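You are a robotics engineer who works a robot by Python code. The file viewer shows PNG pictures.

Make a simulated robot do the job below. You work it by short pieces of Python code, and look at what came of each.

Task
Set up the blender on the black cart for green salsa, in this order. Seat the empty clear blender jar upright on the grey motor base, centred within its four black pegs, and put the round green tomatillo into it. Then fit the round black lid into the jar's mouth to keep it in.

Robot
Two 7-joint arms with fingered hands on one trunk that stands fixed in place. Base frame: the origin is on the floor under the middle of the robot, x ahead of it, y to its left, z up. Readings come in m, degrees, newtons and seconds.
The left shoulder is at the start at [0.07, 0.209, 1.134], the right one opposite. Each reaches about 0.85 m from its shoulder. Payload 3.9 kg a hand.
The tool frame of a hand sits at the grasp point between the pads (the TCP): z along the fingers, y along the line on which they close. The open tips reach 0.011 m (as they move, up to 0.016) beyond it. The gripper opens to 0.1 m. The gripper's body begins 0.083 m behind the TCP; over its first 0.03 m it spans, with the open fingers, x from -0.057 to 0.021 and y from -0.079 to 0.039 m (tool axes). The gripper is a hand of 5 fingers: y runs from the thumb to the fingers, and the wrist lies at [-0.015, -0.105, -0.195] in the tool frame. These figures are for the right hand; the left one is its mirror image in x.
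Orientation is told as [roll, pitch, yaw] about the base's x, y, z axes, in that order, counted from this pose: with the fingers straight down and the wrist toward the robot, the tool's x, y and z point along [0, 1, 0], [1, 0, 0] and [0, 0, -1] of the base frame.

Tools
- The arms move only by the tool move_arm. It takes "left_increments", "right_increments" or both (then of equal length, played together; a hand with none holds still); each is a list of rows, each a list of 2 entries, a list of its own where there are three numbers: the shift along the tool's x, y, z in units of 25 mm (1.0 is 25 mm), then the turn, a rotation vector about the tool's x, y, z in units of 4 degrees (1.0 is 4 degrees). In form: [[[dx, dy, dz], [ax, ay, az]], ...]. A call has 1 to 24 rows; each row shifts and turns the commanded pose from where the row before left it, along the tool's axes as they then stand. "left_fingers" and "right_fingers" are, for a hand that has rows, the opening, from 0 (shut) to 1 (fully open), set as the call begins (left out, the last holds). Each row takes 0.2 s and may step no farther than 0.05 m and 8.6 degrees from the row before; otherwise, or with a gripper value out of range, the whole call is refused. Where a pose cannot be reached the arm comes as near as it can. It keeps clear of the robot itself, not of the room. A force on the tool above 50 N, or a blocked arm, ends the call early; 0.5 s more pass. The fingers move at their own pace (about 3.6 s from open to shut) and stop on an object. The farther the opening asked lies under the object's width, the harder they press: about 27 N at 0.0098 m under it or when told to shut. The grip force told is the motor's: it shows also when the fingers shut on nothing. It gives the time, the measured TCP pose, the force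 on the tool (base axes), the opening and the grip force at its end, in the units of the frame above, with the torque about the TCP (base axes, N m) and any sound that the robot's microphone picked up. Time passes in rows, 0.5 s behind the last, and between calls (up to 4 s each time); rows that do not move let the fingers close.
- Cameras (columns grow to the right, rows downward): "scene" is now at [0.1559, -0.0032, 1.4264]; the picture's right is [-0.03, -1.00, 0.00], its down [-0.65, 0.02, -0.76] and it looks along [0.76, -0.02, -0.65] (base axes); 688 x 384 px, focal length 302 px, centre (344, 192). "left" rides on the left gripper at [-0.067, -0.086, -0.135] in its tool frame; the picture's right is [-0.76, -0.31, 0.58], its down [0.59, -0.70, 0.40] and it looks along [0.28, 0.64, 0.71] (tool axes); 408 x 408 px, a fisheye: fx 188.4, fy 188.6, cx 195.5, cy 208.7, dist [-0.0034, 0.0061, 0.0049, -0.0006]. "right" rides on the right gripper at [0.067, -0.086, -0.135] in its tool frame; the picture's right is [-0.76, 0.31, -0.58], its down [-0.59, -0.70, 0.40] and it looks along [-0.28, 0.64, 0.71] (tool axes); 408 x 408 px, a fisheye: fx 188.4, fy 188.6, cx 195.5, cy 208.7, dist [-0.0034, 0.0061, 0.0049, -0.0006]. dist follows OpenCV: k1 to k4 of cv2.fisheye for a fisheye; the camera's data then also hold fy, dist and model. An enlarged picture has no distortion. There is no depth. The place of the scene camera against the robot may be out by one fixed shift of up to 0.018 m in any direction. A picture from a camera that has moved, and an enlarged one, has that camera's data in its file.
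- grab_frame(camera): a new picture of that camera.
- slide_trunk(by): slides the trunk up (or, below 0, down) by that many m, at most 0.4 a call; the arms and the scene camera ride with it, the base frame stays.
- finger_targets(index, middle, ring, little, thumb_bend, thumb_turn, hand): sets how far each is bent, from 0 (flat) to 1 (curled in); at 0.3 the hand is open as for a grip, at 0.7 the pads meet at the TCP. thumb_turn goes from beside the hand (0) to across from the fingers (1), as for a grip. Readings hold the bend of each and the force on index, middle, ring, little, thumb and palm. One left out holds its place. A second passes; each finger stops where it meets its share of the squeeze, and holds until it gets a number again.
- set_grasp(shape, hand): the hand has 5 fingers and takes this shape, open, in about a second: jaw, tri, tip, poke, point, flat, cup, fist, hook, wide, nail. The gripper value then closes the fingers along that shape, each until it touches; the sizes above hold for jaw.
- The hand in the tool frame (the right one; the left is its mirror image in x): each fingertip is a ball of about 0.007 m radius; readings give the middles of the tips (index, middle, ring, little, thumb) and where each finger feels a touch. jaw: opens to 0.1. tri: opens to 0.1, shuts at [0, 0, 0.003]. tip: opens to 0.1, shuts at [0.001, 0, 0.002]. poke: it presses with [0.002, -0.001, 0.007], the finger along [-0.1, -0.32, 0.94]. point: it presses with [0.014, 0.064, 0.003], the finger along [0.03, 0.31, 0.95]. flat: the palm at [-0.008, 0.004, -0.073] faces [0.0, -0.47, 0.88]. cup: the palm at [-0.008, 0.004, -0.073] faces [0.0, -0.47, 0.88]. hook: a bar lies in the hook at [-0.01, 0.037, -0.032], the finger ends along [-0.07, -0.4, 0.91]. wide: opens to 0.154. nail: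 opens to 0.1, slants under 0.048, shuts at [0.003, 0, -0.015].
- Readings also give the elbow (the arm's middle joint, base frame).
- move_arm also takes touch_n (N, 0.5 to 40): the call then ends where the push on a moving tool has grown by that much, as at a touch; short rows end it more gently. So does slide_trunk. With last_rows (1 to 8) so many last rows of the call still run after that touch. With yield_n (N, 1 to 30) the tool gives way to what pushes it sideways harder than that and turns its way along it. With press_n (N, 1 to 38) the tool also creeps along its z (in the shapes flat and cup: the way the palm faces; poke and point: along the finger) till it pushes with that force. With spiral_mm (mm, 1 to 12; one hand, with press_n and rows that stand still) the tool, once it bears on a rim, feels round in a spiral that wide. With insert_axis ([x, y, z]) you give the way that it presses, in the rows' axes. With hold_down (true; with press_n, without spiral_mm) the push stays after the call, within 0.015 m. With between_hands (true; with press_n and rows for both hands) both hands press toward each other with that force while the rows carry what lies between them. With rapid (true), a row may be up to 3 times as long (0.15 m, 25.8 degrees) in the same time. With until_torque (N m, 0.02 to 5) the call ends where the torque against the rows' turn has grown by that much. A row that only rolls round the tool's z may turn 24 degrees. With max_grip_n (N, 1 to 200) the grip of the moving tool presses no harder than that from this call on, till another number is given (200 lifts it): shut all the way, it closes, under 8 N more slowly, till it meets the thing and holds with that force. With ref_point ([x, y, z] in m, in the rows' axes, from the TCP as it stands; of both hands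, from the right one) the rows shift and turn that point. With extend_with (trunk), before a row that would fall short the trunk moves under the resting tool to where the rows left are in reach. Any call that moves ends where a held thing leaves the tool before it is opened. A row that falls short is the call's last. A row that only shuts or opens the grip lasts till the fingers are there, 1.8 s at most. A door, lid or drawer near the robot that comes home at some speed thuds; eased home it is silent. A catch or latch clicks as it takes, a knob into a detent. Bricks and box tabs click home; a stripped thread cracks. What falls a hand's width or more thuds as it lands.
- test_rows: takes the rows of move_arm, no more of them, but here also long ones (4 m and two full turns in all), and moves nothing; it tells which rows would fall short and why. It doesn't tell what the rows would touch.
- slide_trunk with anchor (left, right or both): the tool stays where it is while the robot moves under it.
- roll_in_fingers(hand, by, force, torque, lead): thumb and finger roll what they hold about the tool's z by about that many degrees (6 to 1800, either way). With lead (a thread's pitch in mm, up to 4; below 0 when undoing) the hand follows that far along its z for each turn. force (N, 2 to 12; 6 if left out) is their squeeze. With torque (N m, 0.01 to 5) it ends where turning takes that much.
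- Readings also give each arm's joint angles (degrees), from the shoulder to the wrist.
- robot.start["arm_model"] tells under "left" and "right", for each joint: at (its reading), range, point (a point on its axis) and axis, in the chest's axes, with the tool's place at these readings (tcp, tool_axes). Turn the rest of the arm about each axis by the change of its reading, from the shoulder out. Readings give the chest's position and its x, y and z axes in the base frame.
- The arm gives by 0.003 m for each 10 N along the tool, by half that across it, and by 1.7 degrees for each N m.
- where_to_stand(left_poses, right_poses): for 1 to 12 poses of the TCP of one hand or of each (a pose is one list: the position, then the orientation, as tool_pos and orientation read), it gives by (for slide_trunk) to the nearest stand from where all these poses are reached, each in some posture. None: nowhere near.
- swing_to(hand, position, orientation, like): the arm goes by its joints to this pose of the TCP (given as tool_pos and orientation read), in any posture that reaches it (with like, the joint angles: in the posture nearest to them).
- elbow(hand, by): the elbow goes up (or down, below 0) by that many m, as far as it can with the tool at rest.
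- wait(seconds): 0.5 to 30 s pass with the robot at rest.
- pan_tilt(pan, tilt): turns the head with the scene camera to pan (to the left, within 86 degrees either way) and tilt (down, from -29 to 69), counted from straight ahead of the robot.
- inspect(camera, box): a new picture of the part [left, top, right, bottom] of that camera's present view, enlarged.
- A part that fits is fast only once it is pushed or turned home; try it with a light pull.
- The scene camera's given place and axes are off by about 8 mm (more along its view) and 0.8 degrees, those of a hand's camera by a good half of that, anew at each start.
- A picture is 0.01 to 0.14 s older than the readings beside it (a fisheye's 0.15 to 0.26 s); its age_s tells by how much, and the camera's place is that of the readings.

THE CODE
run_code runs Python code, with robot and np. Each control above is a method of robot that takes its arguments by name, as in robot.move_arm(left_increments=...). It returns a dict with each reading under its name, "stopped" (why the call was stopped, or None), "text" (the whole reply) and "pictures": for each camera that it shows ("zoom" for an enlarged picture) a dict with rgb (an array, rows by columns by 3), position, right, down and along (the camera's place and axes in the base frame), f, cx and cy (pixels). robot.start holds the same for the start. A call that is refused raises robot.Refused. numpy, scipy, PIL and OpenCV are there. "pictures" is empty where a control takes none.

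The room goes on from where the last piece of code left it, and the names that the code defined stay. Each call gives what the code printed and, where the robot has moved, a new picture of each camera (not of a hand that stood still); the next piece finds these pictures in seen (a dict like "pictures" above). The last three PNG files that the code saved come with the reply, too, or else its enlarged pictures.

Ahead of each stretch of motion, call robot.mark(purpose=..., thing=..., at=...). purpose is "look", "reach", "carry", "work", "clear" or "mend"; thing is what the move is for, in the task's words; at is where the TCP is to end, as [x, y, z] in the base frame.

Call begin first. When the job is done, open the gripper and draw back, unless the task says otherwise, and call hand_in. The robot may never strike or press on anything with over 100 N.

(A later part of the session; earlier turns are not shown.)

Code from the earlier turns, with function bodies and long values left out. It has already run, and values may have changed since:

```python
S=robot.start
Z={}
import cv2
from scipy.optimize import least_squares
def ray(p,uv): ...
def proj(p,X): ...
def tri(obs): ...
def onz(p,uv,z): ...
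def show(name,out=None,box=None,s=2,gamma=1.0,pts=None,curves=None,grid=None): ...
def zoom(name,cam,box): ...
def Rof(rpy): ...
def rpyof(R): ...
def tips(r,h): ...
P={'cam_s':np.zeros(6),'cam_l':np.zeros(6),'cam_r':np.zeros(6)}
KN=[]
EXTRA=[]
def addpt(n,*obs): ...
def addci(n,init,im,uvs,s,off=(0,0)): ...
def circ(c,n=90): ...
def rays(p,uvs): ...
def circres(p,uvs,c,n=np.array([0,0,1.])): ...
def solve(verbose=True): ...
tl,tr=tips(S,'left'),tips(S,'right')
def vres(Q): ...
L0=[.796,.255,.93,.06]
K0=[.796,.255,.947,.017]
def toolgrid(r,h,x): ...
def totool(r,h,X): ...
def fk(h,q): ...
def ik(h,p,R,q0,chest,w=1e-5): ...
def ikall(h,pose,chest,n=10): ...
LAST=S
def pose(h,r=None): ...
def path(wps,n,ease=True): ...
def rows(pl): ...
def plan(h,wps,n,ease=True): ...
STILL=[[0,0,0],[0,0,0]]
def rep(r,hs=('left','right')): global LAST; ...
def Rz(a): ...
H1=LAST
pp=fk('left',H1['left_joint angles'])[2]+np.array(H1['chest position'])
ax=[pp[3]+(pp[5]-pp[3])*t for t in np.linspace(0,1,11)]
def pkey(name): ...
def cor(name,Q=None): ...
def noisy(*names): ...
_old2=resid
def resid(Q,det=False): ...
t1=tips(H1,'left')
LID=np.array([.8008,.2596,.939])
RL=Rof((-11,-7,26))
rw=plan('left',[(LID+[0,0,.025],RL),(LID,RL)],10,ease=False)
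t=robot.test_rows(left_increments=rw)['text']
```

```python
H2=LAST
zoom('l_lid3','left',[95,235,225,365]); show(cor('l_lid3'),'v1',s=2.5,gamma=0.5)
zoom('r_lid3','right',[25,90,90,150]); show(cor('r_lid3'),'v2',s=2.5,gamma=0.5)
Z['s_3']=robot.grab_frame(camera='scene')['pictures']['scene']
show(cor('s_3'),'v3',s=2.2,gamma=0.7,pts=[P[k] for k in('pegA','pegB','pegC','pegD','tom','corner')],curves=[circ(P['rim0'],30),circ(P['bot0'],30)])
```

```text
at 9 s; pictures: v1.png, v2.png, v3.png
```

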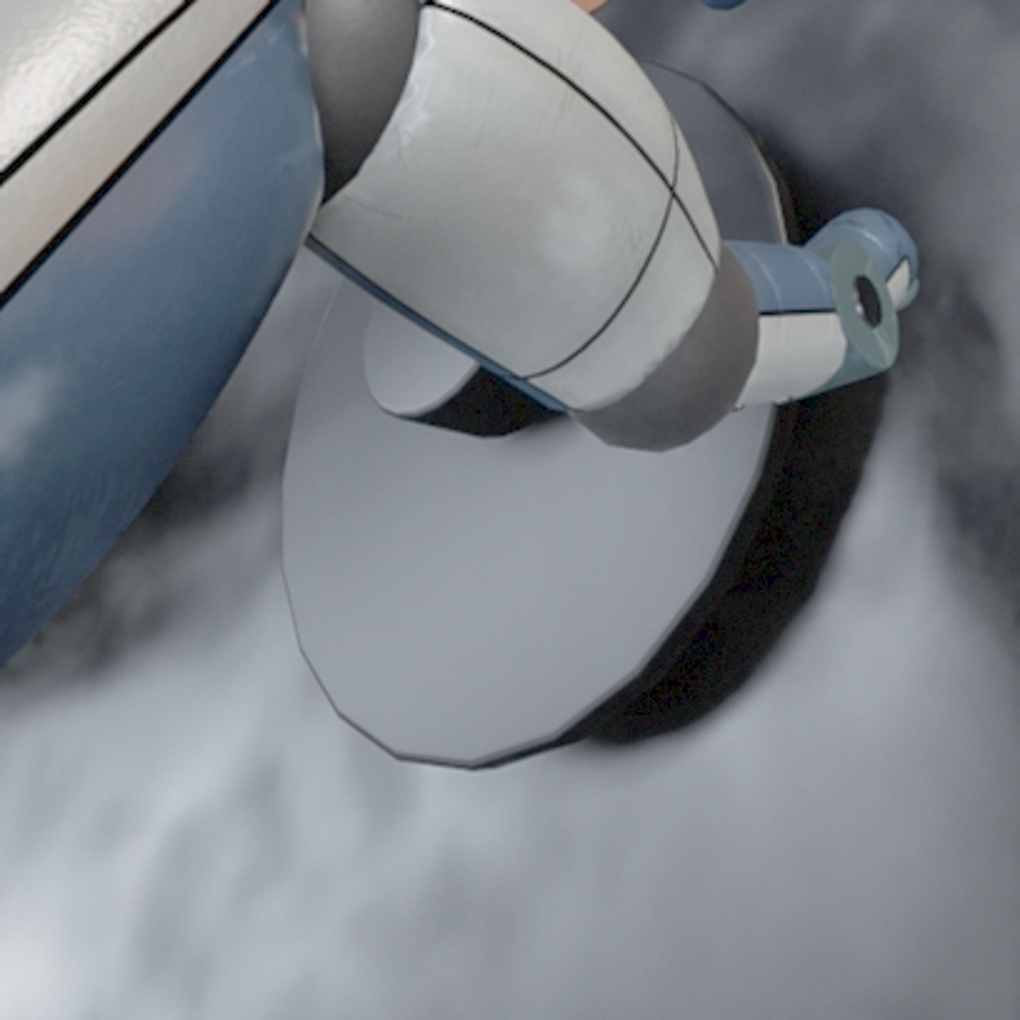

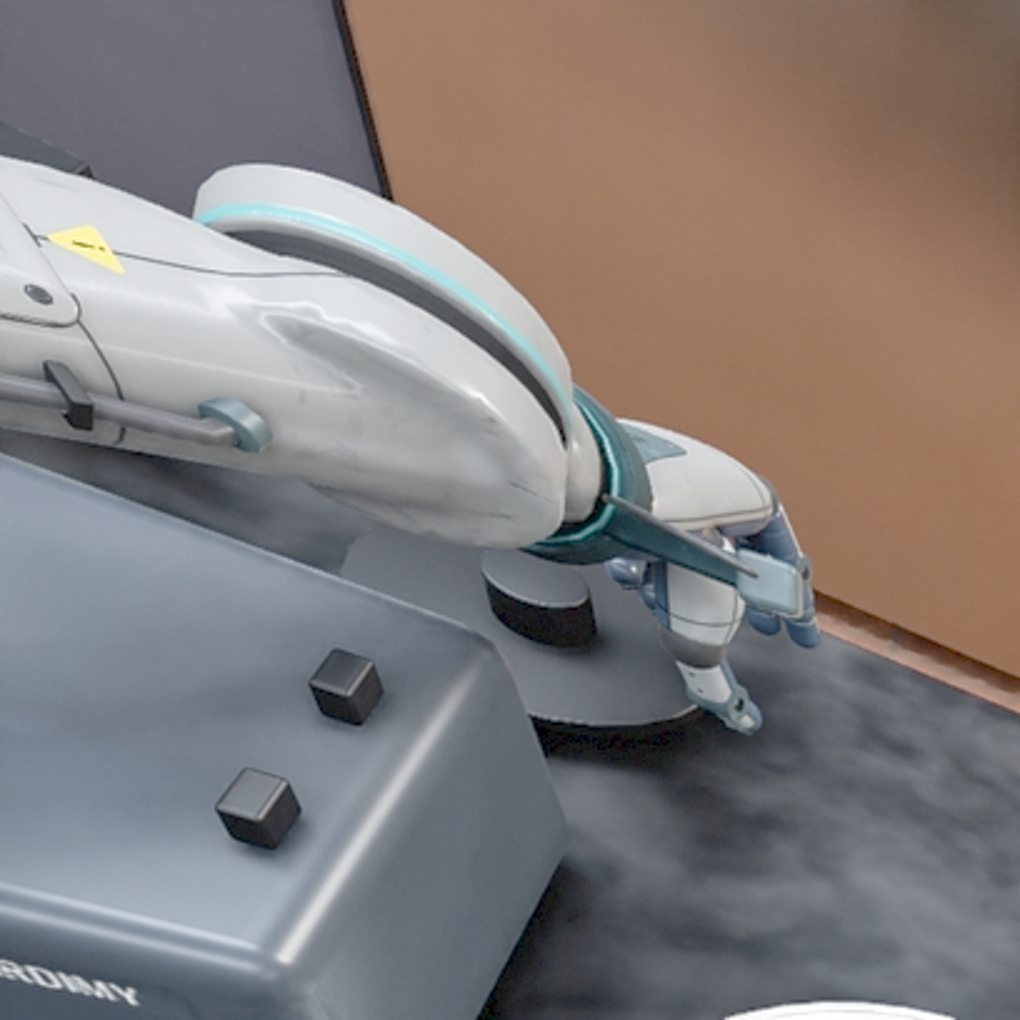

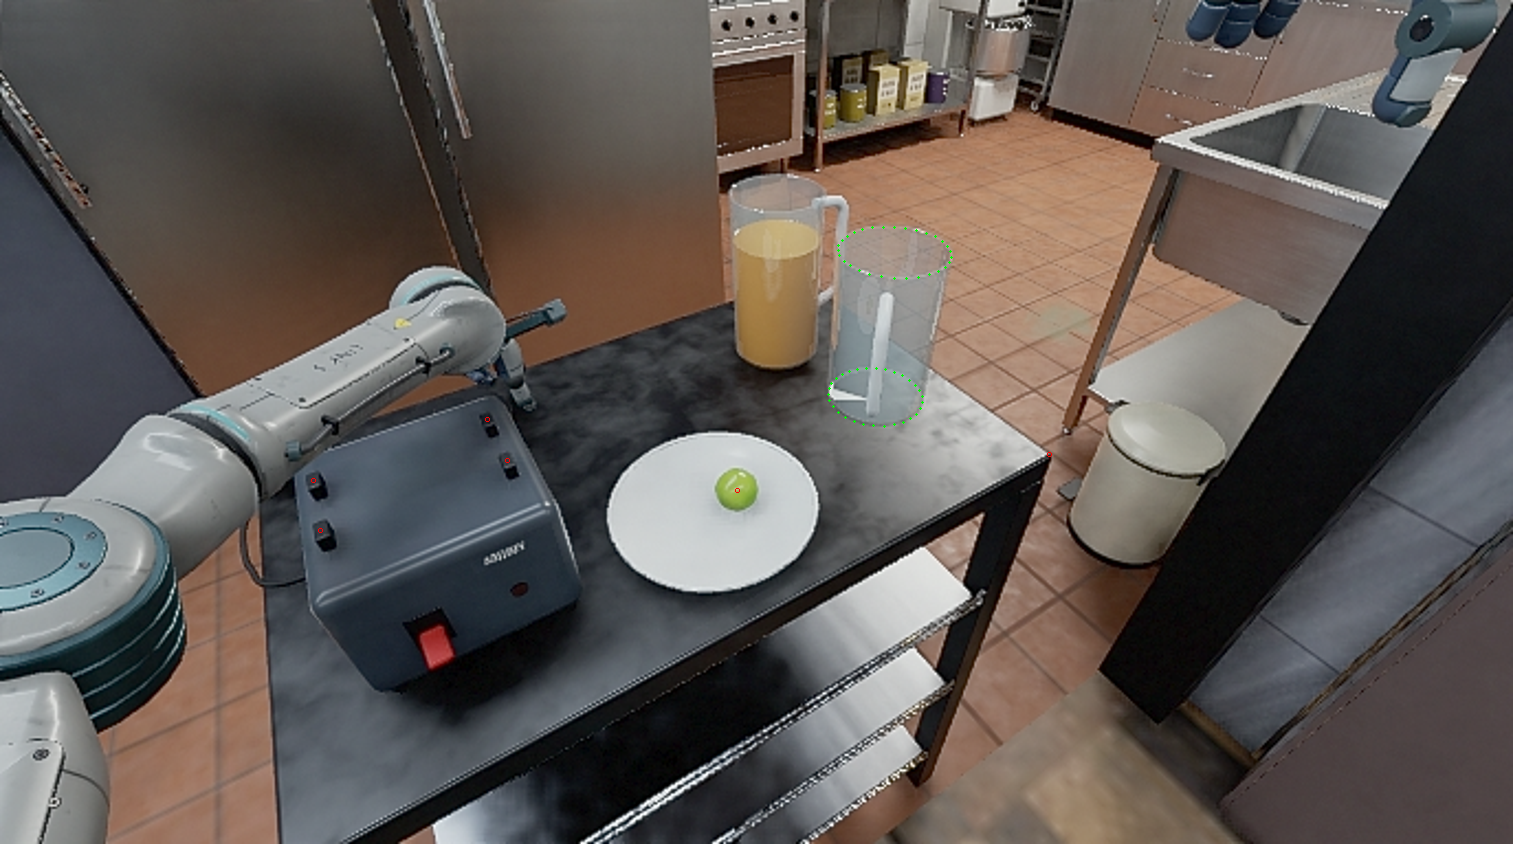

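```python
L1=[.765,.315,.921,.063]
addci('lid1',L1,'l_lid3',[(700,81),(745,124),(775,187),(772,425),(757,480),(712,575),(640,665),(558,735),(470,762),(398,753),(340,712),(302,648),(284,570),(283,485),(300,385),(330,300)],2.5)
addci('lid1',L1,'r_lid3',[(343,566),(352,540),(540,718),(610,725),(660,721),(690,709)],2.5)
addci('lid1',L1,'s_arm2',[(410,630),(450,583),(520,541),(620,514),(690,517),(745,535),(778,567),(786,600)],2)
addci('kn1c',[.765,.315,.945,.018],'l_lid3',[(370,320),(364,360),(372,398),(398,415),(435,409),(470,378)],2.5)
addci('kn1c',None,'r_lid3',[(482,562),(492,580),(520,597),(560,606),(588,598),(583,577)],2.5)
addci('kn1c',None,'s_arm2',[(515,585),(535,556),(580,541),(615,548)],2)
EXTRA.append(lambda Q:np.r_[(Q['lid1'][2:]-Q['lid0'][2:])/0.0002,(Q['kn1c'][2:]-Q['kn0c'][2:])/0.0002,(Q['kn1c'][:2]-Q['lid1'][:2])/0.0003])
noisy('l_lid3','r_lid3','s_arm2')
solve(False)
d=resid(P,True)
for k in('lid0','lid1','kn1c','pegA','tom','rim0','bot0'):print(k,P[k],np.abs(d[k]).max().round(1))
LID=np.r_[P['lid1'][:2],P['lid1'][2]+.018]
bc=np.mean([P[k] for k in('pegA','pegB','pegC','pegD')],0);bu=P['pegA']-P['pegB'];bu/=np.linalg.norm(bu);print(bc,bu)
for rpy in [(0,0,8),(0,-3,10),(-4,-3,18),(-5,-4,20),(0,-5,12)]:
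    R=Rof(rpy);w=LID+R@np.array([.015,-.105,-.195]);c=LID+R@np.array([-.067,-.086,-.135])
    p0=pose('left')[0]
    rw=plan('left',[(p0+[-.003,.005,.035],RL),(LID+[0.003,-.005,.04],R),(LID,R)],14)
    print(rpy,'wrist',w,np.linalg.norm(w-[.07,.208,1.133]).round(3),((w-bc)@bu).round(3),'cam',c,((c-bc)@bu).round(3))
    print('   ',robot.test_rows(left_increments=rw)['text'][:200])
```

```text
lid0 [0.8019 0.26   0.9187 0.0636] 2.3
lid1 [0.7588 0.3294 0.9186 0.0635] 1.2
kn1c [0.7588 0.3294 0.9422 0.0179] 0.6
pegA [0.5974 0.2155 1.0542] 0.5
tom [0.623  0.0022 0.9225] 0.8
rim0 [ 0.7912 -0.1752  1.1011  0.0591] 0.7
bot0 [ 0.7914 -0.1751  0.905   0.0582] 1.0
[0.5382 0.2607 1.0542] [0.8774 0.4798 0.0004]
(0, 0, 8) wrist [0.6528 0.3297 1.1316] 0.595 0.134 cam [0.683  0.2511 1.0716] 0.122
    every row is in reach
left fingertips at the last pose, as now bent (base frame): [[0.791, 0.327, 0.933], [0.788, 0.344, 0.933], [0.737, 0.352, 0.978], [0.738, 0.361, 0.986], [0.725, 0.326, 0.934]]
(0, -3, 10) wrist [0.6429 0.3242 1.1259] 0.585 0.122 cam [0.6789 0.2473 1.0669] 0.117
    every row is in reach
left fingertips at the last pose, as now bent (base frame): [[0.791, 0.328, 0.934], [0.788, 0.345, 0.934], [0.735, 0.351, 0.977], [0.735, 0.36, 0.985], [0.726, 0.325, 0.932]]
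(-4, -3, 18) wrist [0.6406 0.3211 1.1243] 0.582 0.119 cam [0.688  0.246  1.0713] 0.124
    every row is in reach
left fingertips at the last pose, as now bent (base frame): [[0.791, 0.333, 0.935], [0.786, 0.349, 0.933], [0.731, 0.35, 0.975], [0.73, 0.36, 0.982], [0.727, 0.32, 0.932]]
(-5, -4, 20) wrist [0.6368 0.319  1.1218] 0.578 0.115 cam [0.6878 0.2451 1.0706] 0.124
    every row is in reach
left fingertips at the last pose, as now bent (base frame): [[0.791, 0.334, 0.935], [0.785, 0.35, 0.934], [0.73, 0.35, 0.974], [0.728, 0.359, 0.981], [0.727, 0.319, 0.931]]
(0, -5, 12) wrist [0.6368 0.3188 1.1217] 0.578 0.114 cam [0.6775 0.2436 1.0636] 0.114
    every row is in reach
left fingertips at the last pose, as now bent (base frame): [[0.791, 0.33, 0.935], [0.787, 0.346, 0.935], [0.732, 0.35, 0.976], [0.732, 0.359, 0.984], [0.726, 0.324, 0.93]]
at 9 s; pictures: scene
```

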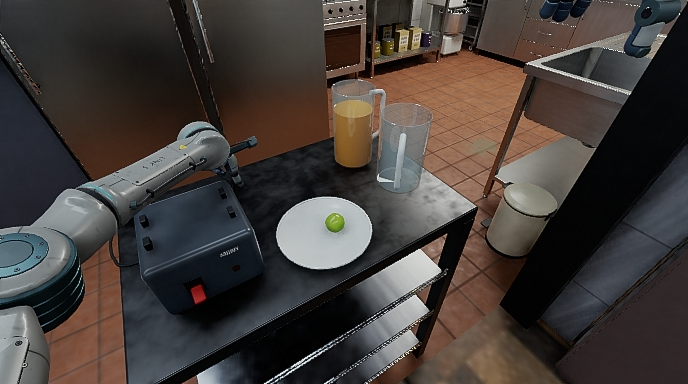

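```python
RL0=RL;RL=Rof((-2,-1,13))
LID=np.array([.7586,.3293,.937])
p0=pose('left')[0]
rw=plan('left',[(p0+[-.004,.007,.03],Rof((-9,-6,23))),(LID+[0.012,-.02,.04],Rof((-4,-2,16))),(LID+[0,0,.03],RL)],9)
print(robot.test_rows(left_increments=rw)['text'][:100])
robot.mark(purpose='mend',thing='round black lid',at=LID.tolist())
r=rep(robot.move_arm(left_increments=rw,left_fingers=0.53),('left',))
zoom('l_lid4','left',[135,180,285,330]); show(cor('l_lid4'),'v1',s=2.5,gamma=0.5,pts=tips(r,'left'),curves=[circ(P['lid1']),circ(P['kn1c'],30)])
```

```text
every row is in reach
left fingertips at the last pose, as now bent (base frame): [[0.791, 0.33, 0.9
t 11.5 stopped None
left_tool_pos: [0.7571, 0.3308, 0.9672]
left_orientation: [-2.1, -1.4, 13.0]
left_wrist_force: [0.1, -0.2, 0.0]
left_wrist_torque: [-0.02, -0.02, -0.02]
left_grip_width: 0.0547
left_finger_force: 0.0
left_shape: tri
left_bend: [0.48, 0.49, 0.94, 0.96, 0.49, 1.0]
left_finger forces: [0.0, 0.1, 0.0, 0.0, 0.1, 0.0]
left_fingertips: [[-0.0083, 0.034, 0.004], [0.0082, 0.033, 0.0043], [0.0243, -0.0163, -0.0417], [0.0327, -0.0149, -0.0488], [0.0007, -0.0339, 0.0027]]
left_joint angles: [101.7, 38.5, 70.6, 52.1, -76.6, -59.9, 47.9]
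left_elbow: [0.311, 0.3662, 1.1707]
left joints allow a turn about the tool's z of: [40.0, -50.0]
trunk travel left (down, up): [-0.775, 0.065]
chest position: [0.0002, -0.0001, 1.1338]
head pan, tilt: [-1.7, 40.9]
at 11 s; pictures: scene, left, v1.png
```

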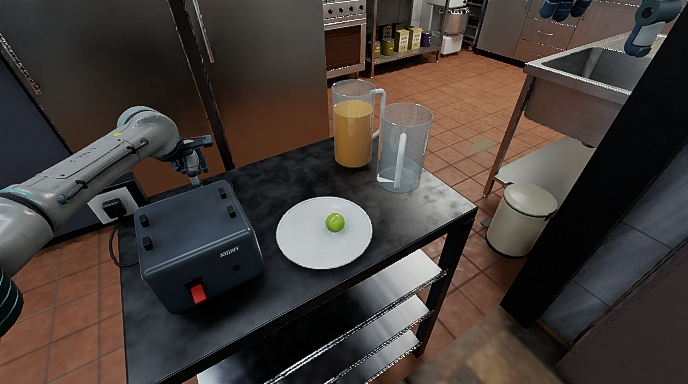

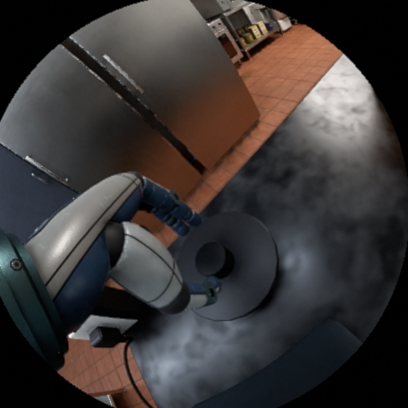

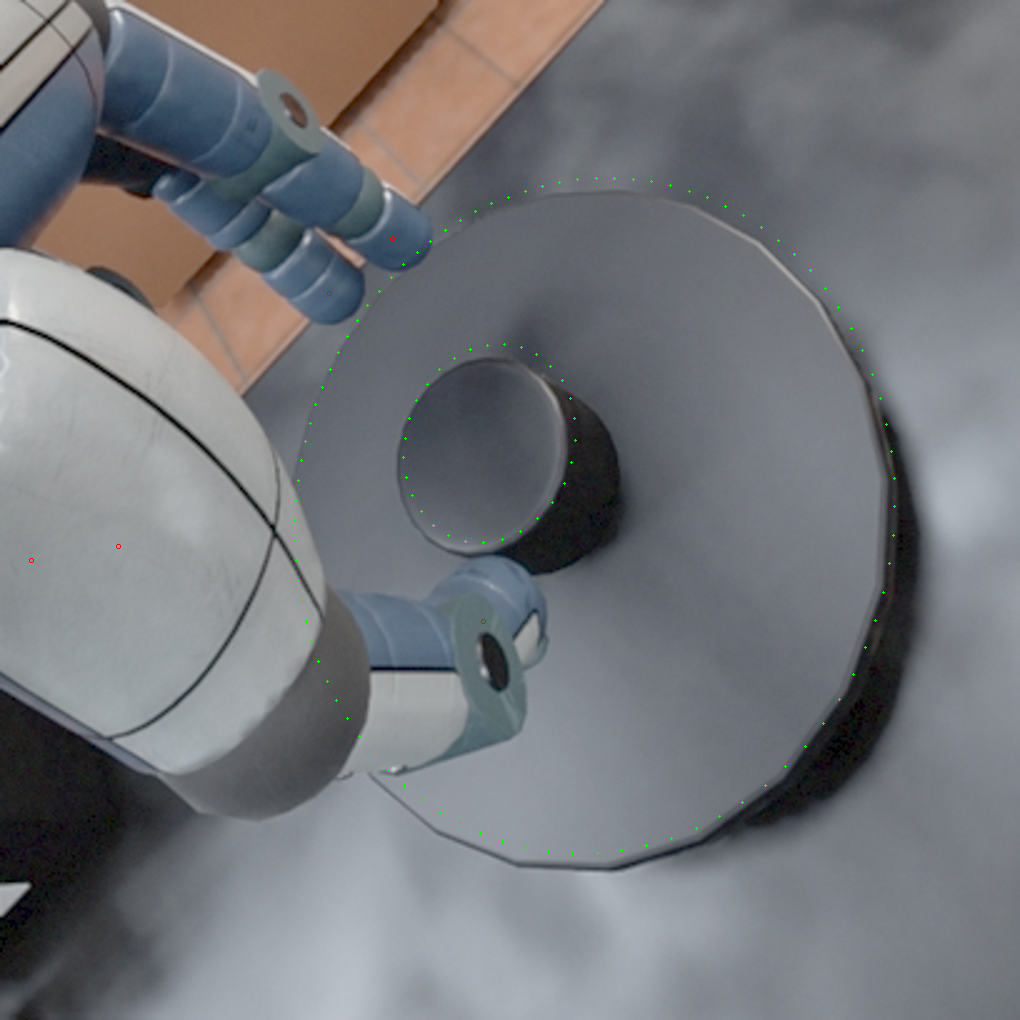

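```python
def fitc(name,uvs,s,c0,free=(0,1),n=np.array([0,0,1.])):
    p=cor(name);uvs=np.array(uvs,float)/s;c=np.array(c0,float)
    def f(x):
        c[list(free)]=x;return circres(p,uvs,c,n)*1e3
    r=least_squares(f,c[list(free)]);f(r.x);return c,np.abs(r.fun).max().round(2)
u=[(299,480),(335,350),(372,295),(440,240),(510,205),(570,192),(625,190),(692,205),(760,243),(820,303),(866,380),(888,480),(883,585),(845,690),(785,777),(700,840),(610,866),(520,862),(437,830)]
c,e=fitc('l_lid4',u,2.5,P['lid1']);print(c,e,fitc('l_lid4',u,2.5,P['lid1'],(0,1,2)))
LID=np.r_[c[:2],0.9352]
robot.mark(purpose='reach',thing='round black lid',at=LID.tolist())
Rn=pose('left')[1]
r=rep(robot.move_arm(left_increments=plan('left',[(LID,Rn)],6,ease=False),touch_n=3),('left',))
zoom('l_lid5','left',[135,170,295,330]); show(cor('l_lid5'),'v1',s=2.5,gamma=0.5,pts=tips(r,'left'),curves=[circ(c)])
```

```text
[0.757  0.3312 0.9186 0.0635] 5.29 (array([0.7569, 0.3312, 0.9188, 0.0635]), np.float64(4.94))
t 13.1 stopped None
left_tool_pos: [0.7579, 0.3305, 0.9346]
left_orientation: [-2.1, -1.3, 13.1]
left_wrist_force: [0.5, 0.7, 1.2]
left_wrist_torque: [-0.02, 0.0, 0.02]
left_grip_width: 0.0547
left_finger_force: 0.1
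left_shape: tri
left_bend: [0.48, 0.49, 0.94, 0.96, 0.49, 1.0]
left_finger forces: [0.0, 0.1, 0.0, 0.0, 0.1, 0.0]
left_fingertips: [[-0.0083, 0.034, 0.004], [0.0082, 0.033, 0.0043], [0.0243, -0.0163, -0.0417], [0.0327, -0.0149, -0.0488], [0.0007, -0.0339, 0.0027]]
left_joint angles: [99.5, 38.4, 68.7, 52.3, -78.0, -55.6, 48.1]
left_elbow: [0.3142, 0.3696, 1.1639]
left joints allow a turn about the tool's z of: [40.0, -50.0]
trunk travel left (down, up): [-0.775, 0.065]
chest position: [0.0003, -0.0002, 1.1338]
head pan, tilt: [-1.7, 40.9]
at 13 s; pictures: scene, left, v1.png
```

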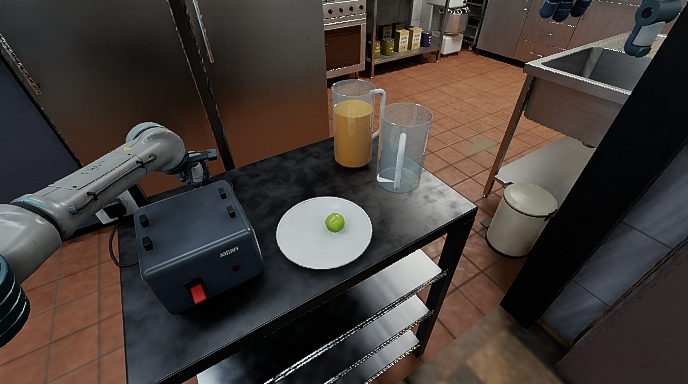

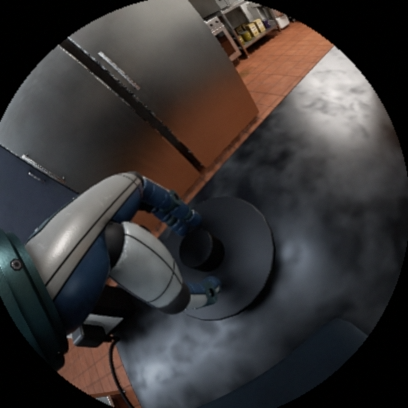

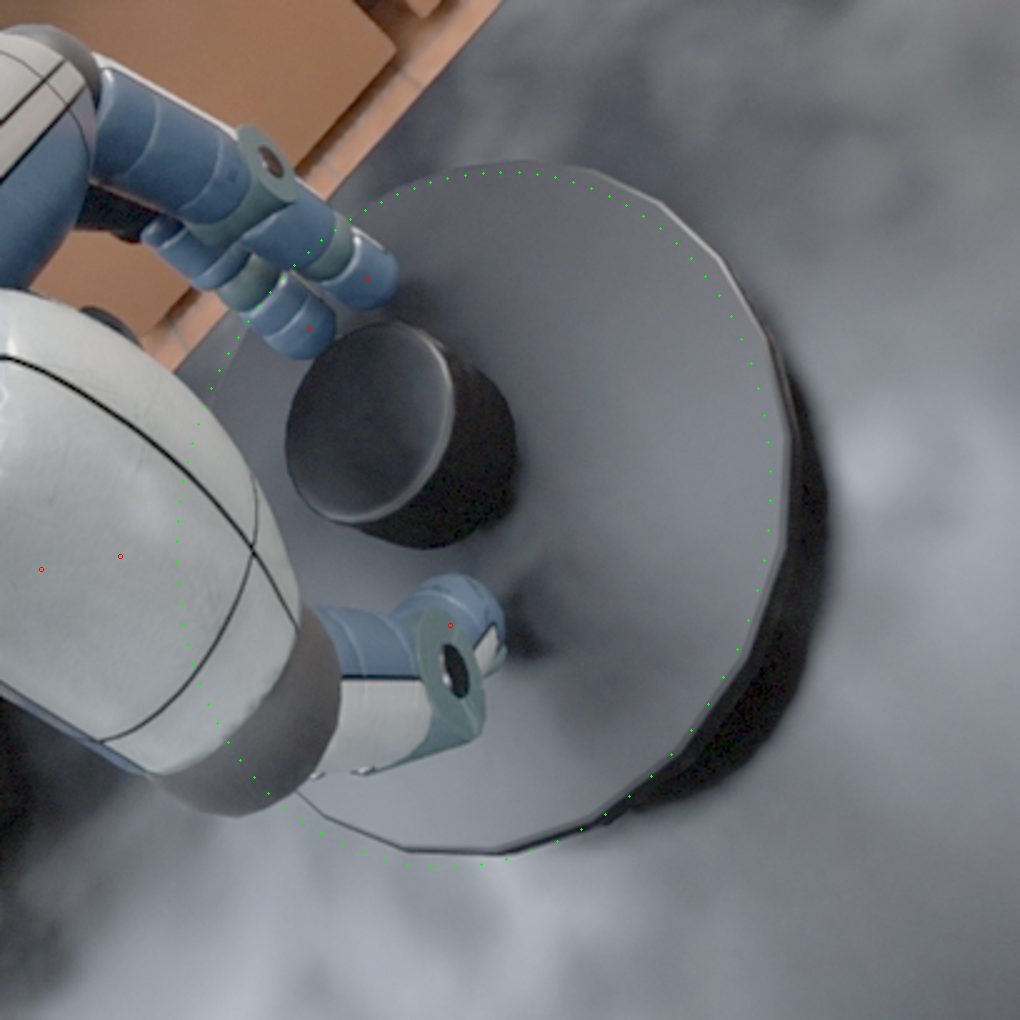

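```python
r=rep(robot.move_arm(left_increments=[STILL]*3,left_fingers=0.0,max_grip_n=20),('left',))
G1=r
zoom('l_lid6','left',[135,170,295,330]); show(cor('l_lid6'),'v1',s=2.5,gamma=0.5,pts=tips(r,'left'))
```

```text
t 15.4 stopped None
left_tool_pos: [0.7581, 0.3306, 0.937]
left_orientation: [-2.1, -1.6, 13.1]
left_wrist_force: [-0.1, 1.0, 1.0]
left_mean force: [0.19, 0.01, 0.4]
left_wrist_torque: [0.06, -0.05, 0.02]
left_grip_width: 0.0225
left_finger_force: 14.6
left_shape: tri
left_bend: [0.57, 0.62, 1.0, 1.0, 0.6, 1.0]
left_finger forces: [3.3, 16.7, 0.2, 0.1, 18.1, 0.0]
left_fingertips: [[-0.0077, 0.0233, 0.0038], [0.0102, 0.016, 0.0055], [0.0223, -0.0203, -0.0518], [0.0325, -0.0177, -0.0611], [-0.0025, -0.021, 0.0034]]
left_touch: [[-0.0068, 0.0172, 0.0033], [0.0061, 0.0121, 0.0061], -, -, [-0.0038, -0.0153, 0.003]]
left_joint angles: [99.6, 38.5, 68.6, 52.4, -78.2, -55.6, 48.2]
left_elbow: [0.3142, 0.3696, 1.1639]
left joints allow a turn about the tool's z of: [40.0, -50.0]
trunk travel left (down, up): [-0.775, 0.065]
chest position: [0.0001, -0.0003, 1.1338]
head pan, tilt: [-1.7, 40.9]
at 15 s; pictures: scene, left, v1.png
```

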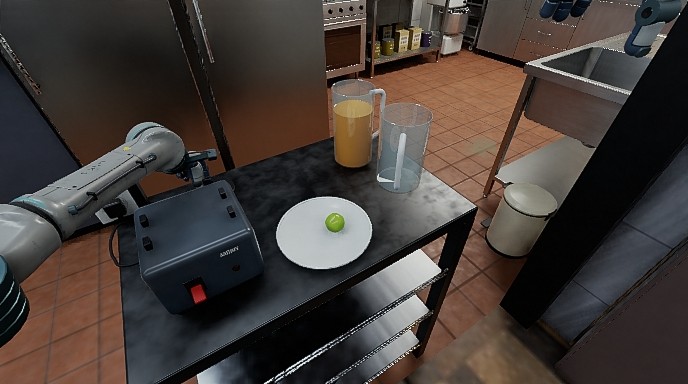

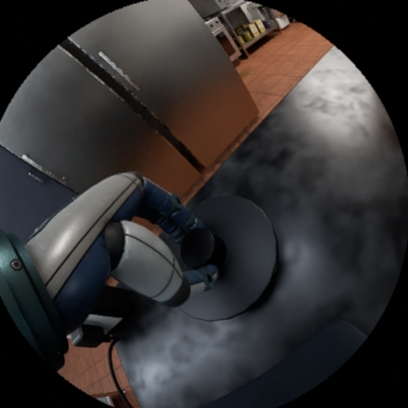

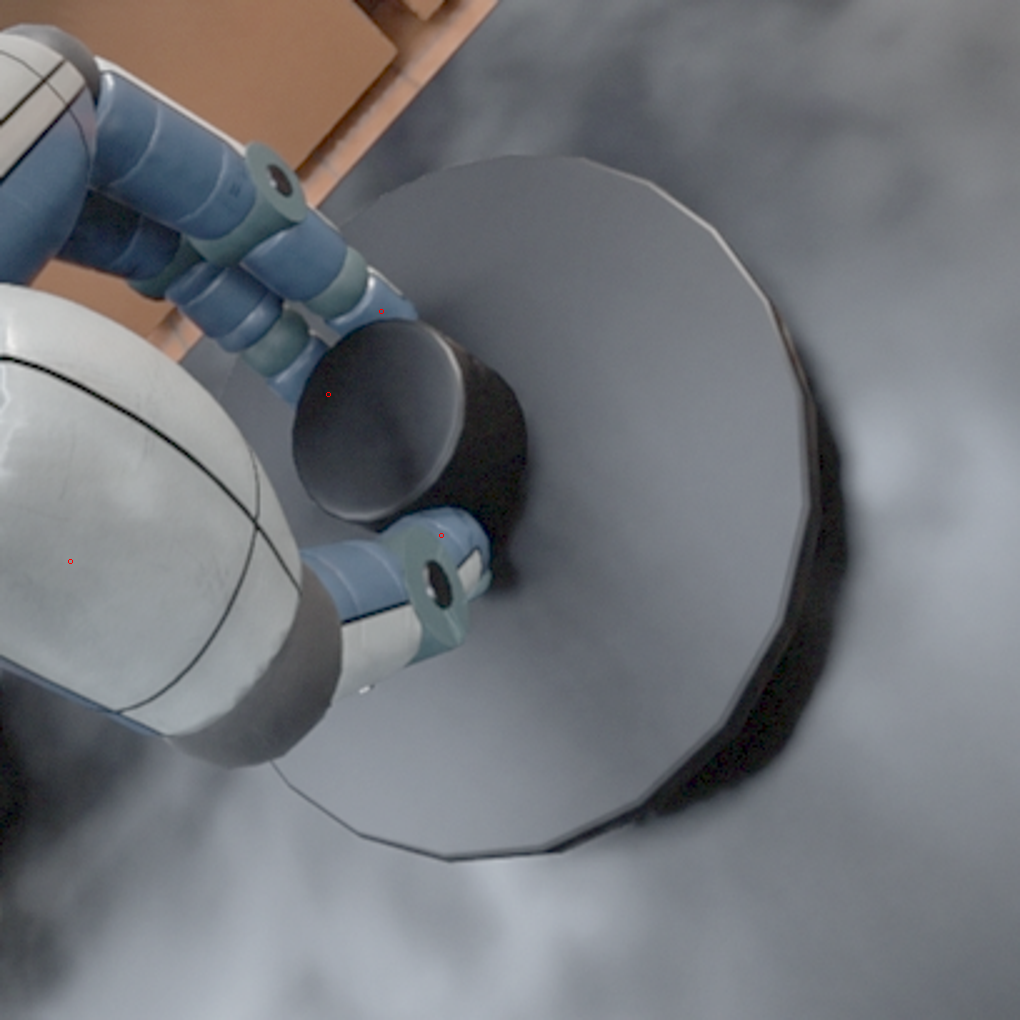

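```python
r=robot.grab_frame(camera='left');print(r['text'])
zoom('l_lid7','left',[135,170,295,330]); show(cor('l_lid7'),'v1',s=2.5,gamma=0.5)
```

```text
taken
at 15 s; pictures: v1.png
```

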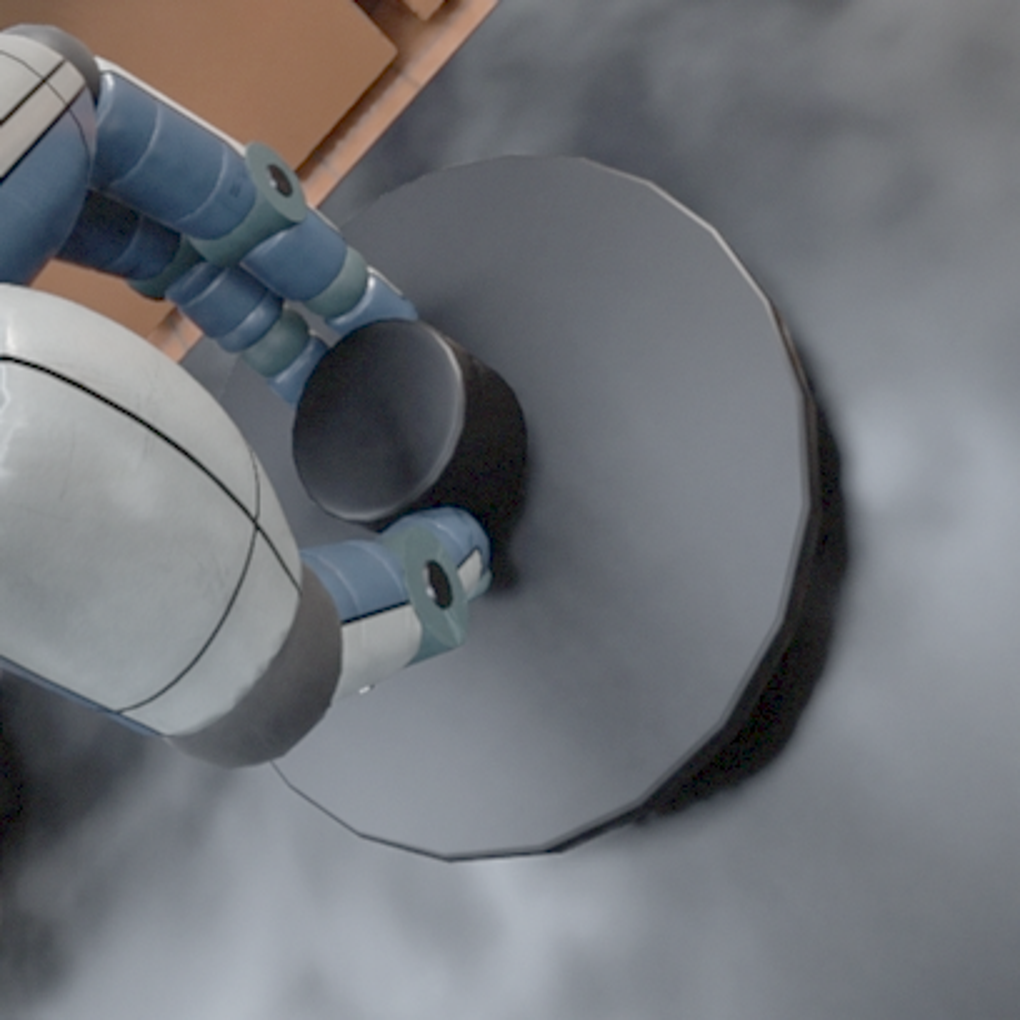

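```python
WAIT=np.array([.56,.52,1.25])
robot.mark(purpose='carry',thing='round black lid',at=WAIT.tolist())
p0,Rn=pose('left')
r=rep(robot.move_arm(left_increments=plan('left',[(p0+[0,0,.04],Rn)],5)),('left',))
zoom('l_lid8','left',[135,170,295,330]); show(cor('l_lid8'),'v1',s=2.5,gamma=0.5)
```

```text
t 16.9 stopped None
left_tool_pos: [0.7576, 0.3318, 0.9741]
left_orientation: [-2.2, -1.4, 13.2]
left_wrist_force: [-0.1, 0.1, -0.6]
left_wrist_torque: [-0.02, 0.0, 0.01]
left_grip_width: 0.0217
left_finger_force: 19.8
left_shape: tri
left_bend: [0.57, 0.62, 1.0, 1.0, 0.6, 1.0]
left_finger forces: [4.0, 16.3, 0.1, 0.0, 18.5, 0.0]
left_fingertips: [[-0.009, 0.0236, 0.0043], [0.0077, 0.0155, 0.006], [0.022, -0.0188, -0.0547], [0.0324, -0.017, -0.0623], [-0.0025, -0.021, 0.0034]]
left_touch: [[-0.008, 0.0185, 0.0032], [0.0051, 0.0125, 0.0058], -, -, [-0.0038, -0.0164, 0.0029]]
left_joint angles: [103.3, 38.2, 68.8, 51.8, -74.7, -60.0, 47.4]
left_elbow: [0.3096, 0.3679, 1.1787]
left joints allow a turn about the tool's z of: [40.0, -50.0]
trunk travel left (down, up): [-0.775, 0.065]
chest position: [0.0003, -0.0003, 1.1338]
head pan, tilt: [-1.7, 40.9]
at 17 s; pictures: scene, left, v1.png
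```

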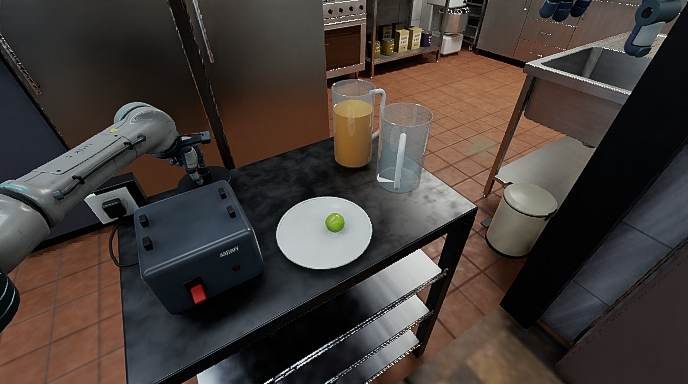

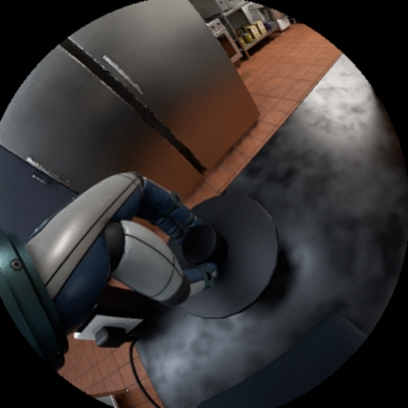

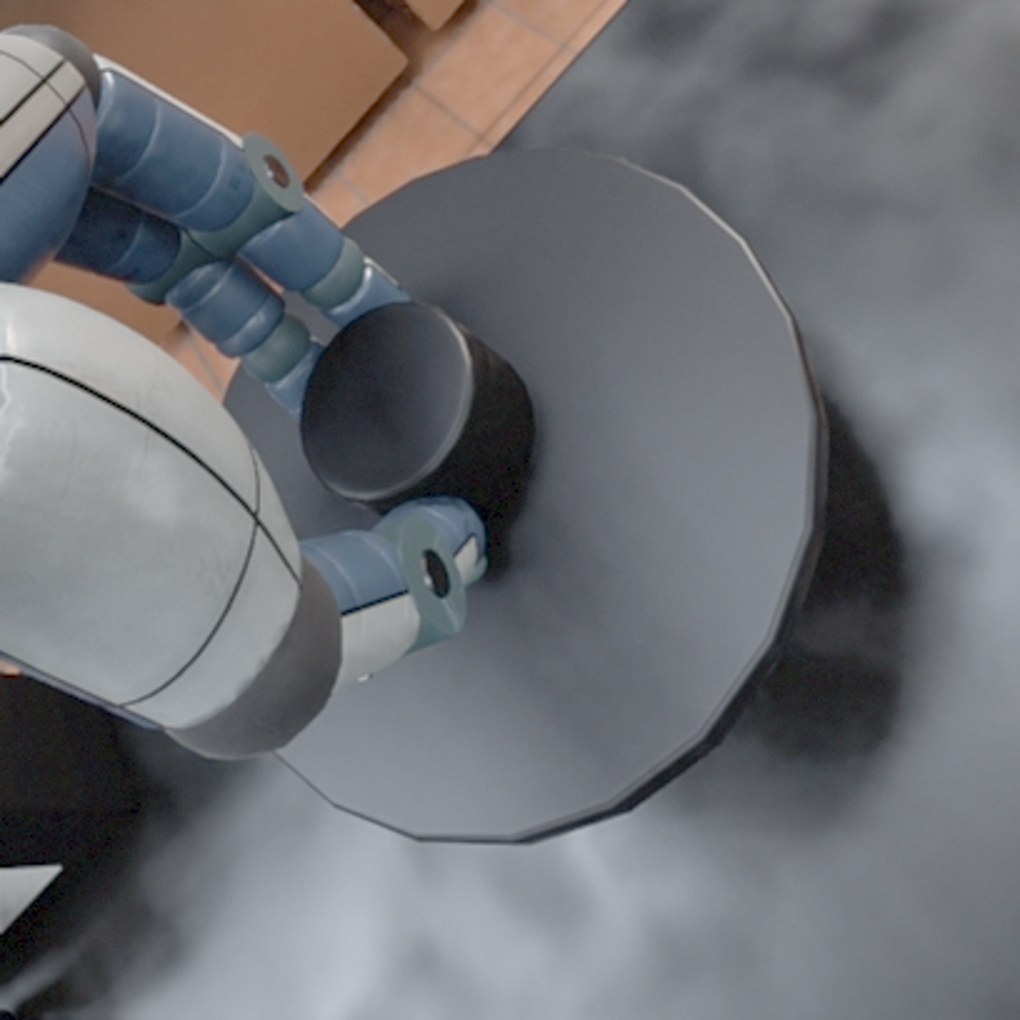

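```python
r=rep(robot.wait(seconds=2),('left',))
zoom('l_lid9','left',[135,170,295,330]); show(cor('l_lid9'),'v1',s=2.5,gamma=0.5)
```

```text
t 18.9 stopped None
left_tool_pos: [0.7577, 0.3318, 0.9744]
left_orientation: [-2.1, -1.5, 13.1]
left_wrist_force: [0.7, 0.7, 0.3]
left_mean force: [0.03, 0.24, -0.63]
left_wrist_torque: [-0.03, 0.0, 0.0]
left_grip_width: 0.0219
left_finger_force: 19.3
left_shape: tri
left_bend: [0.57, 0.62, 1.0, 1.0, 0.6, 1.0]
left_finger forces: [3.6, 14.9, 0.0, 0.0, 18.4, 0.0]
left_fingertips: [[-0.0082, 0.0242, 0.0045], [0.0104, 0.015, 0.0055], [0.022, -0.0188, -0.0547], [0.0324, -0.017, -0.0623], [-0.0009, -0.0215, 0.003]]
left_touch: [[-0.007, 0.0183, 0.0031], [0.0071, 0.0128, 0.0058], -, -, [-0.0023, -0.016, 0.0027]]
left_joint angles: [103.3, 38.2, 68.8, 51.7, -74.6, -60.0, 47.4]
left_elbow: [0.3098, 0.3655, 1.1787]
trunk travel left (down, up): [-0.775, 0.065]
chest position: [0.0003, -0.0003, 1.1338]
head pan, tilt: [-1.7, 40.9]
at 19 s; pictures: scene, v1.png
```

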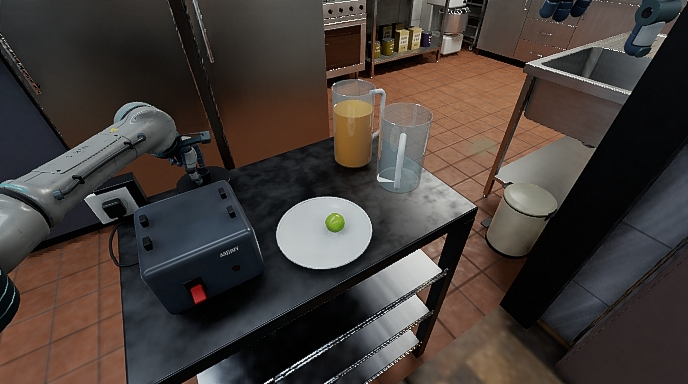

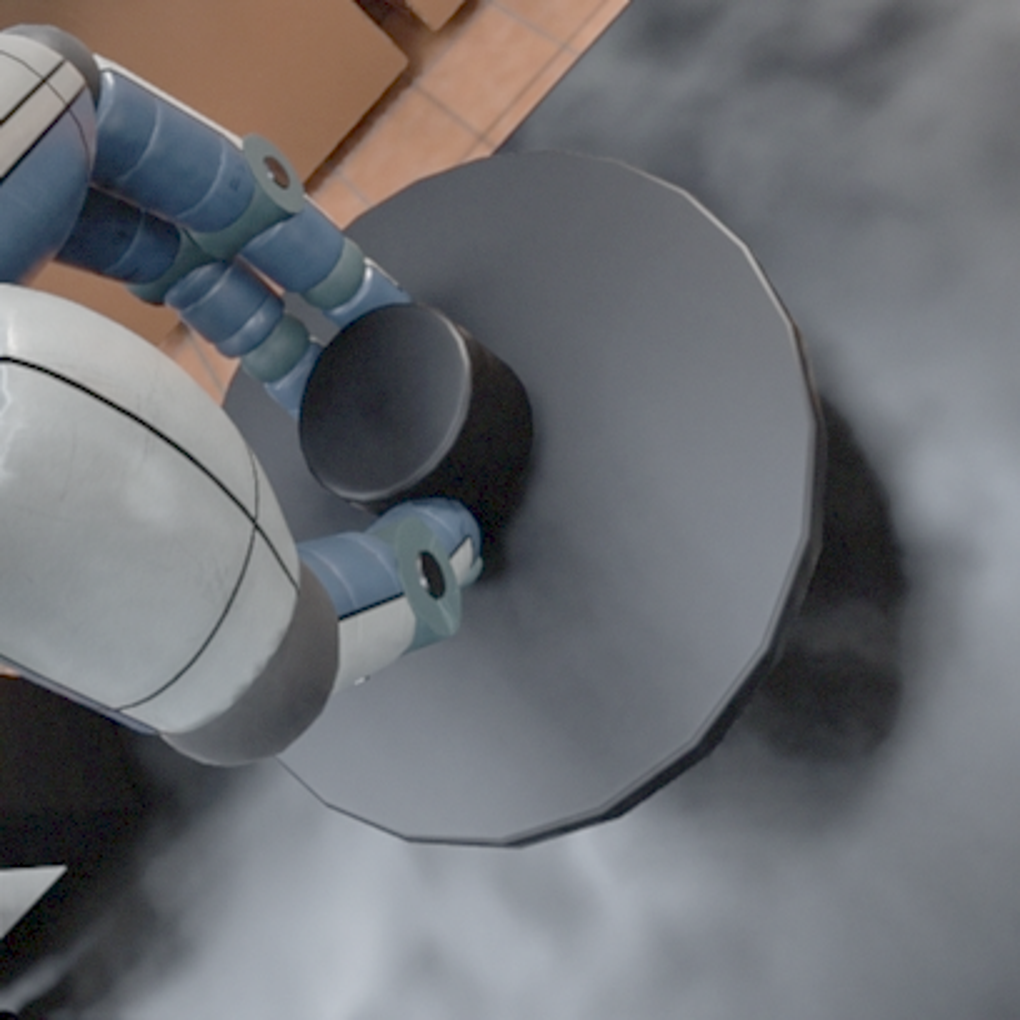

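```python
def toolcam(name,h):
    # camera of a hand picture expressed in that hand's tool frame
    p=dict(Z[name]);sg=-1 if h=='left' else 1
    ref=Z['l_0' if h=='left' else 'r_0'];R=Rof(S[h+'_orientation'])
    M=R.T@np.stack([ref['right'],ref['down'],ref['along']],1);U,_,Vt=np.linalg.svd(M);M=U@Vt
    e=P['cam_'+h[0]];p['position']=np.array([sg*.067,-.086,-.135])+M@e[:3]
    p['right'],p['down'],p['along']=(M@cv2.Rodrigues(e[3:])[0]).T
    return p
def fitlid(p,ul,uk,s=2.5):
    ul=np.array(ul,float)/s;uk=np.array(uk,float)/s
    def f(x):
        n=np.array([x[3],x[4],-1]);n/=np.linalg.norm(n)
        return 1e3*np.r_[circres(p,ul,np.r_[x[:3],.0634],n),circres(p,uk,np.r_[x[:3]+.0235*n,.0179],n)]
    r=least_squares(f,[0,0,.016,0,0]);n=np.array([r.x[3],r.x[4],-1]);return r.x[:3],n/np.linalg.norm(n),np.abs(r.fun).max()
c,n,e=fitlid(toolcam('l_lid9','left'),[(228,392),(370,207),(430,177),(500,153),(560,150),(620,162),(685,190),(743,243),(792,320),(817,420),(810,530),(773,640),(700,738),(608,810),(510,841),(410,837),(325,801)],[(300,420),(320,355),(360,316),(405,303),(450,322),(471,380),(460,435),(420,482),(370,503),(325,485)])
print(c,n,e)
p0,Rn=pose('left')
robot.mark(purpose='mend',thing='round black lid',at=[p0[0],p0[1],.9355])
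r=rep(robot.move_arm(left_increments=plan('left',[(np.r_[p0[:2],.9345],Rn)],7,ease=False),touch_n=2),('left',))
```

```text
[-0.0065 -0.0006  0.0148] [-0.0439  0.0721 -0.9964] 2.801066372315679
t 21.4 stopped stopped in row 7 (left hand): the force on the tool changed by as much as was asked; the commanded pose now lies on the row's line, as far along as the tool got
left_tool_pos: [0.7572, 0.3307, 0.9355]
left_orientation: [-2.1, -1.5, 13.1]
left_wrist_force: [0.4, 0.0, 0.8]
left_wrist_torque: [0.01, -0.03, 0.0]
left_grip_width: 0.0212
left_finger_force: 20.1
left_shape: tri
left_bend: [0.58, 0.62, 1.0, 1.0, 0.59, 1.0]
left_finger forces: [1.6, 16.3, 0.0, 0.1, 17.4, 0.0]
left_fingertips: [[-0.0074, 0.0224, 0.004], [0.0069, 0.0155, 0.0054], [0.022, -0.0188, -0.0547], [0.0324, -0.017, -0.0623], [0.0007, -0.0232, 0.003]]
left_touch: [[-0.0086, 0.0172, 0.0043], [0.0046, 0.0118, 0.0051], -, -, [-0.0001, -0.0171, 0.0024]]
left_joint angles: [99.1, 38.4, 69.5, 51.9, -78.3, -55.9, 47.9]
left_elbow: [0.3125, 0.3651, 1.159]
left joints allow a turn about the tool's z of: [40.0, -50.0]
trunk travel left (down, up): [-0.775, 0.065]
chest position: [0.0001, -0.0003, 1.1339]
head pan, tilt: [-1.7, 40.9]
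stopped in row 7 (left hand): the force on the tool changed by as much as was asked; the commanded pose now lies on the row's line, as far along as the tool got
at 21 s; pictures: scene, left
```

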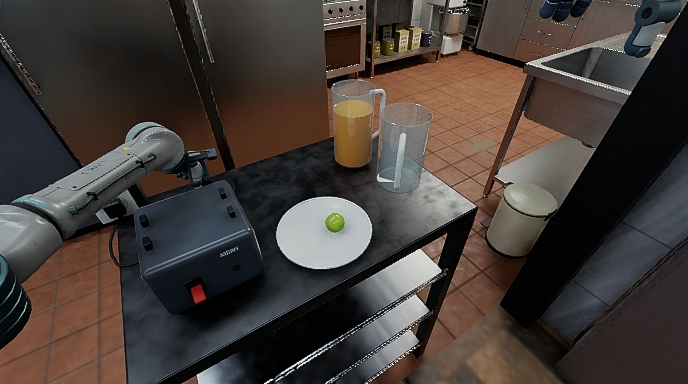

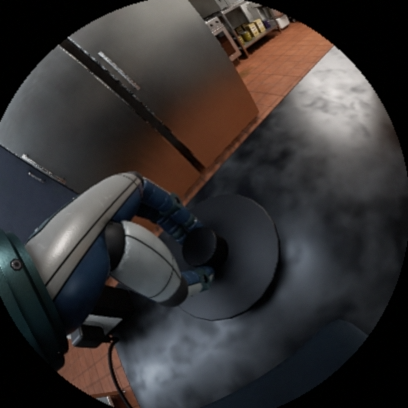

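```python
r=rep(robot.move_arm(left_increments=[STILL]*5+[[[-.16,0,0],[0,0,0]]]*2,left_fingers=0.43),('left',))
zoom('l_lid10','left',[135,170,295,330]); show(cor('l_lid10'),'v1',s=2.5,gamma=0.5,pts=tips(r,'left'))
```

```text
t 23.9 stopped None
left_tool_pos: [0.7593, 0.3242, 0.936]
left_orientation: [-2.1, -1.5, 13.1]
left_wrist_force: [-0.8, -0.6, -0.5]
left_wrist_torque: [0.01, 0.01, -0.03]
left_grip_width: 0.0438
left_finger_force: 0.0
left_shape: tri
left_bend: [0.53, 0.52, 0.94, 0.96, 0.52, 1.0]
left_finger forces: [0.0, 0.1, 0.1, 0.0, 0.1, 0.0]
left_fingertips: [[-0.0083, 0.0289, 0.0045], [0.0089, 0.0291, 0.004], [0.0246, -0.0165, -0.0409], [0.0323, -0.0164, -0.049], [-0.0007, -0.0301, 0.003]]
left_joint angles: [99.2, 37.5, 69.1, 51.7, -78.3, -56.0, 48.8]
left_elbow: [0.3127, 0.3615, 1.1614]
left joints allow a turn about the tool's z of: [40.0, -50.0]
trunk travel left (down, up): [-0.775, 0.065]
chest position: [0.0002, -0.0003, 1.1339]
head pan, tilt: [-1.7, 40.9]
at 24 s; pictures: scene, left, v1.png
```

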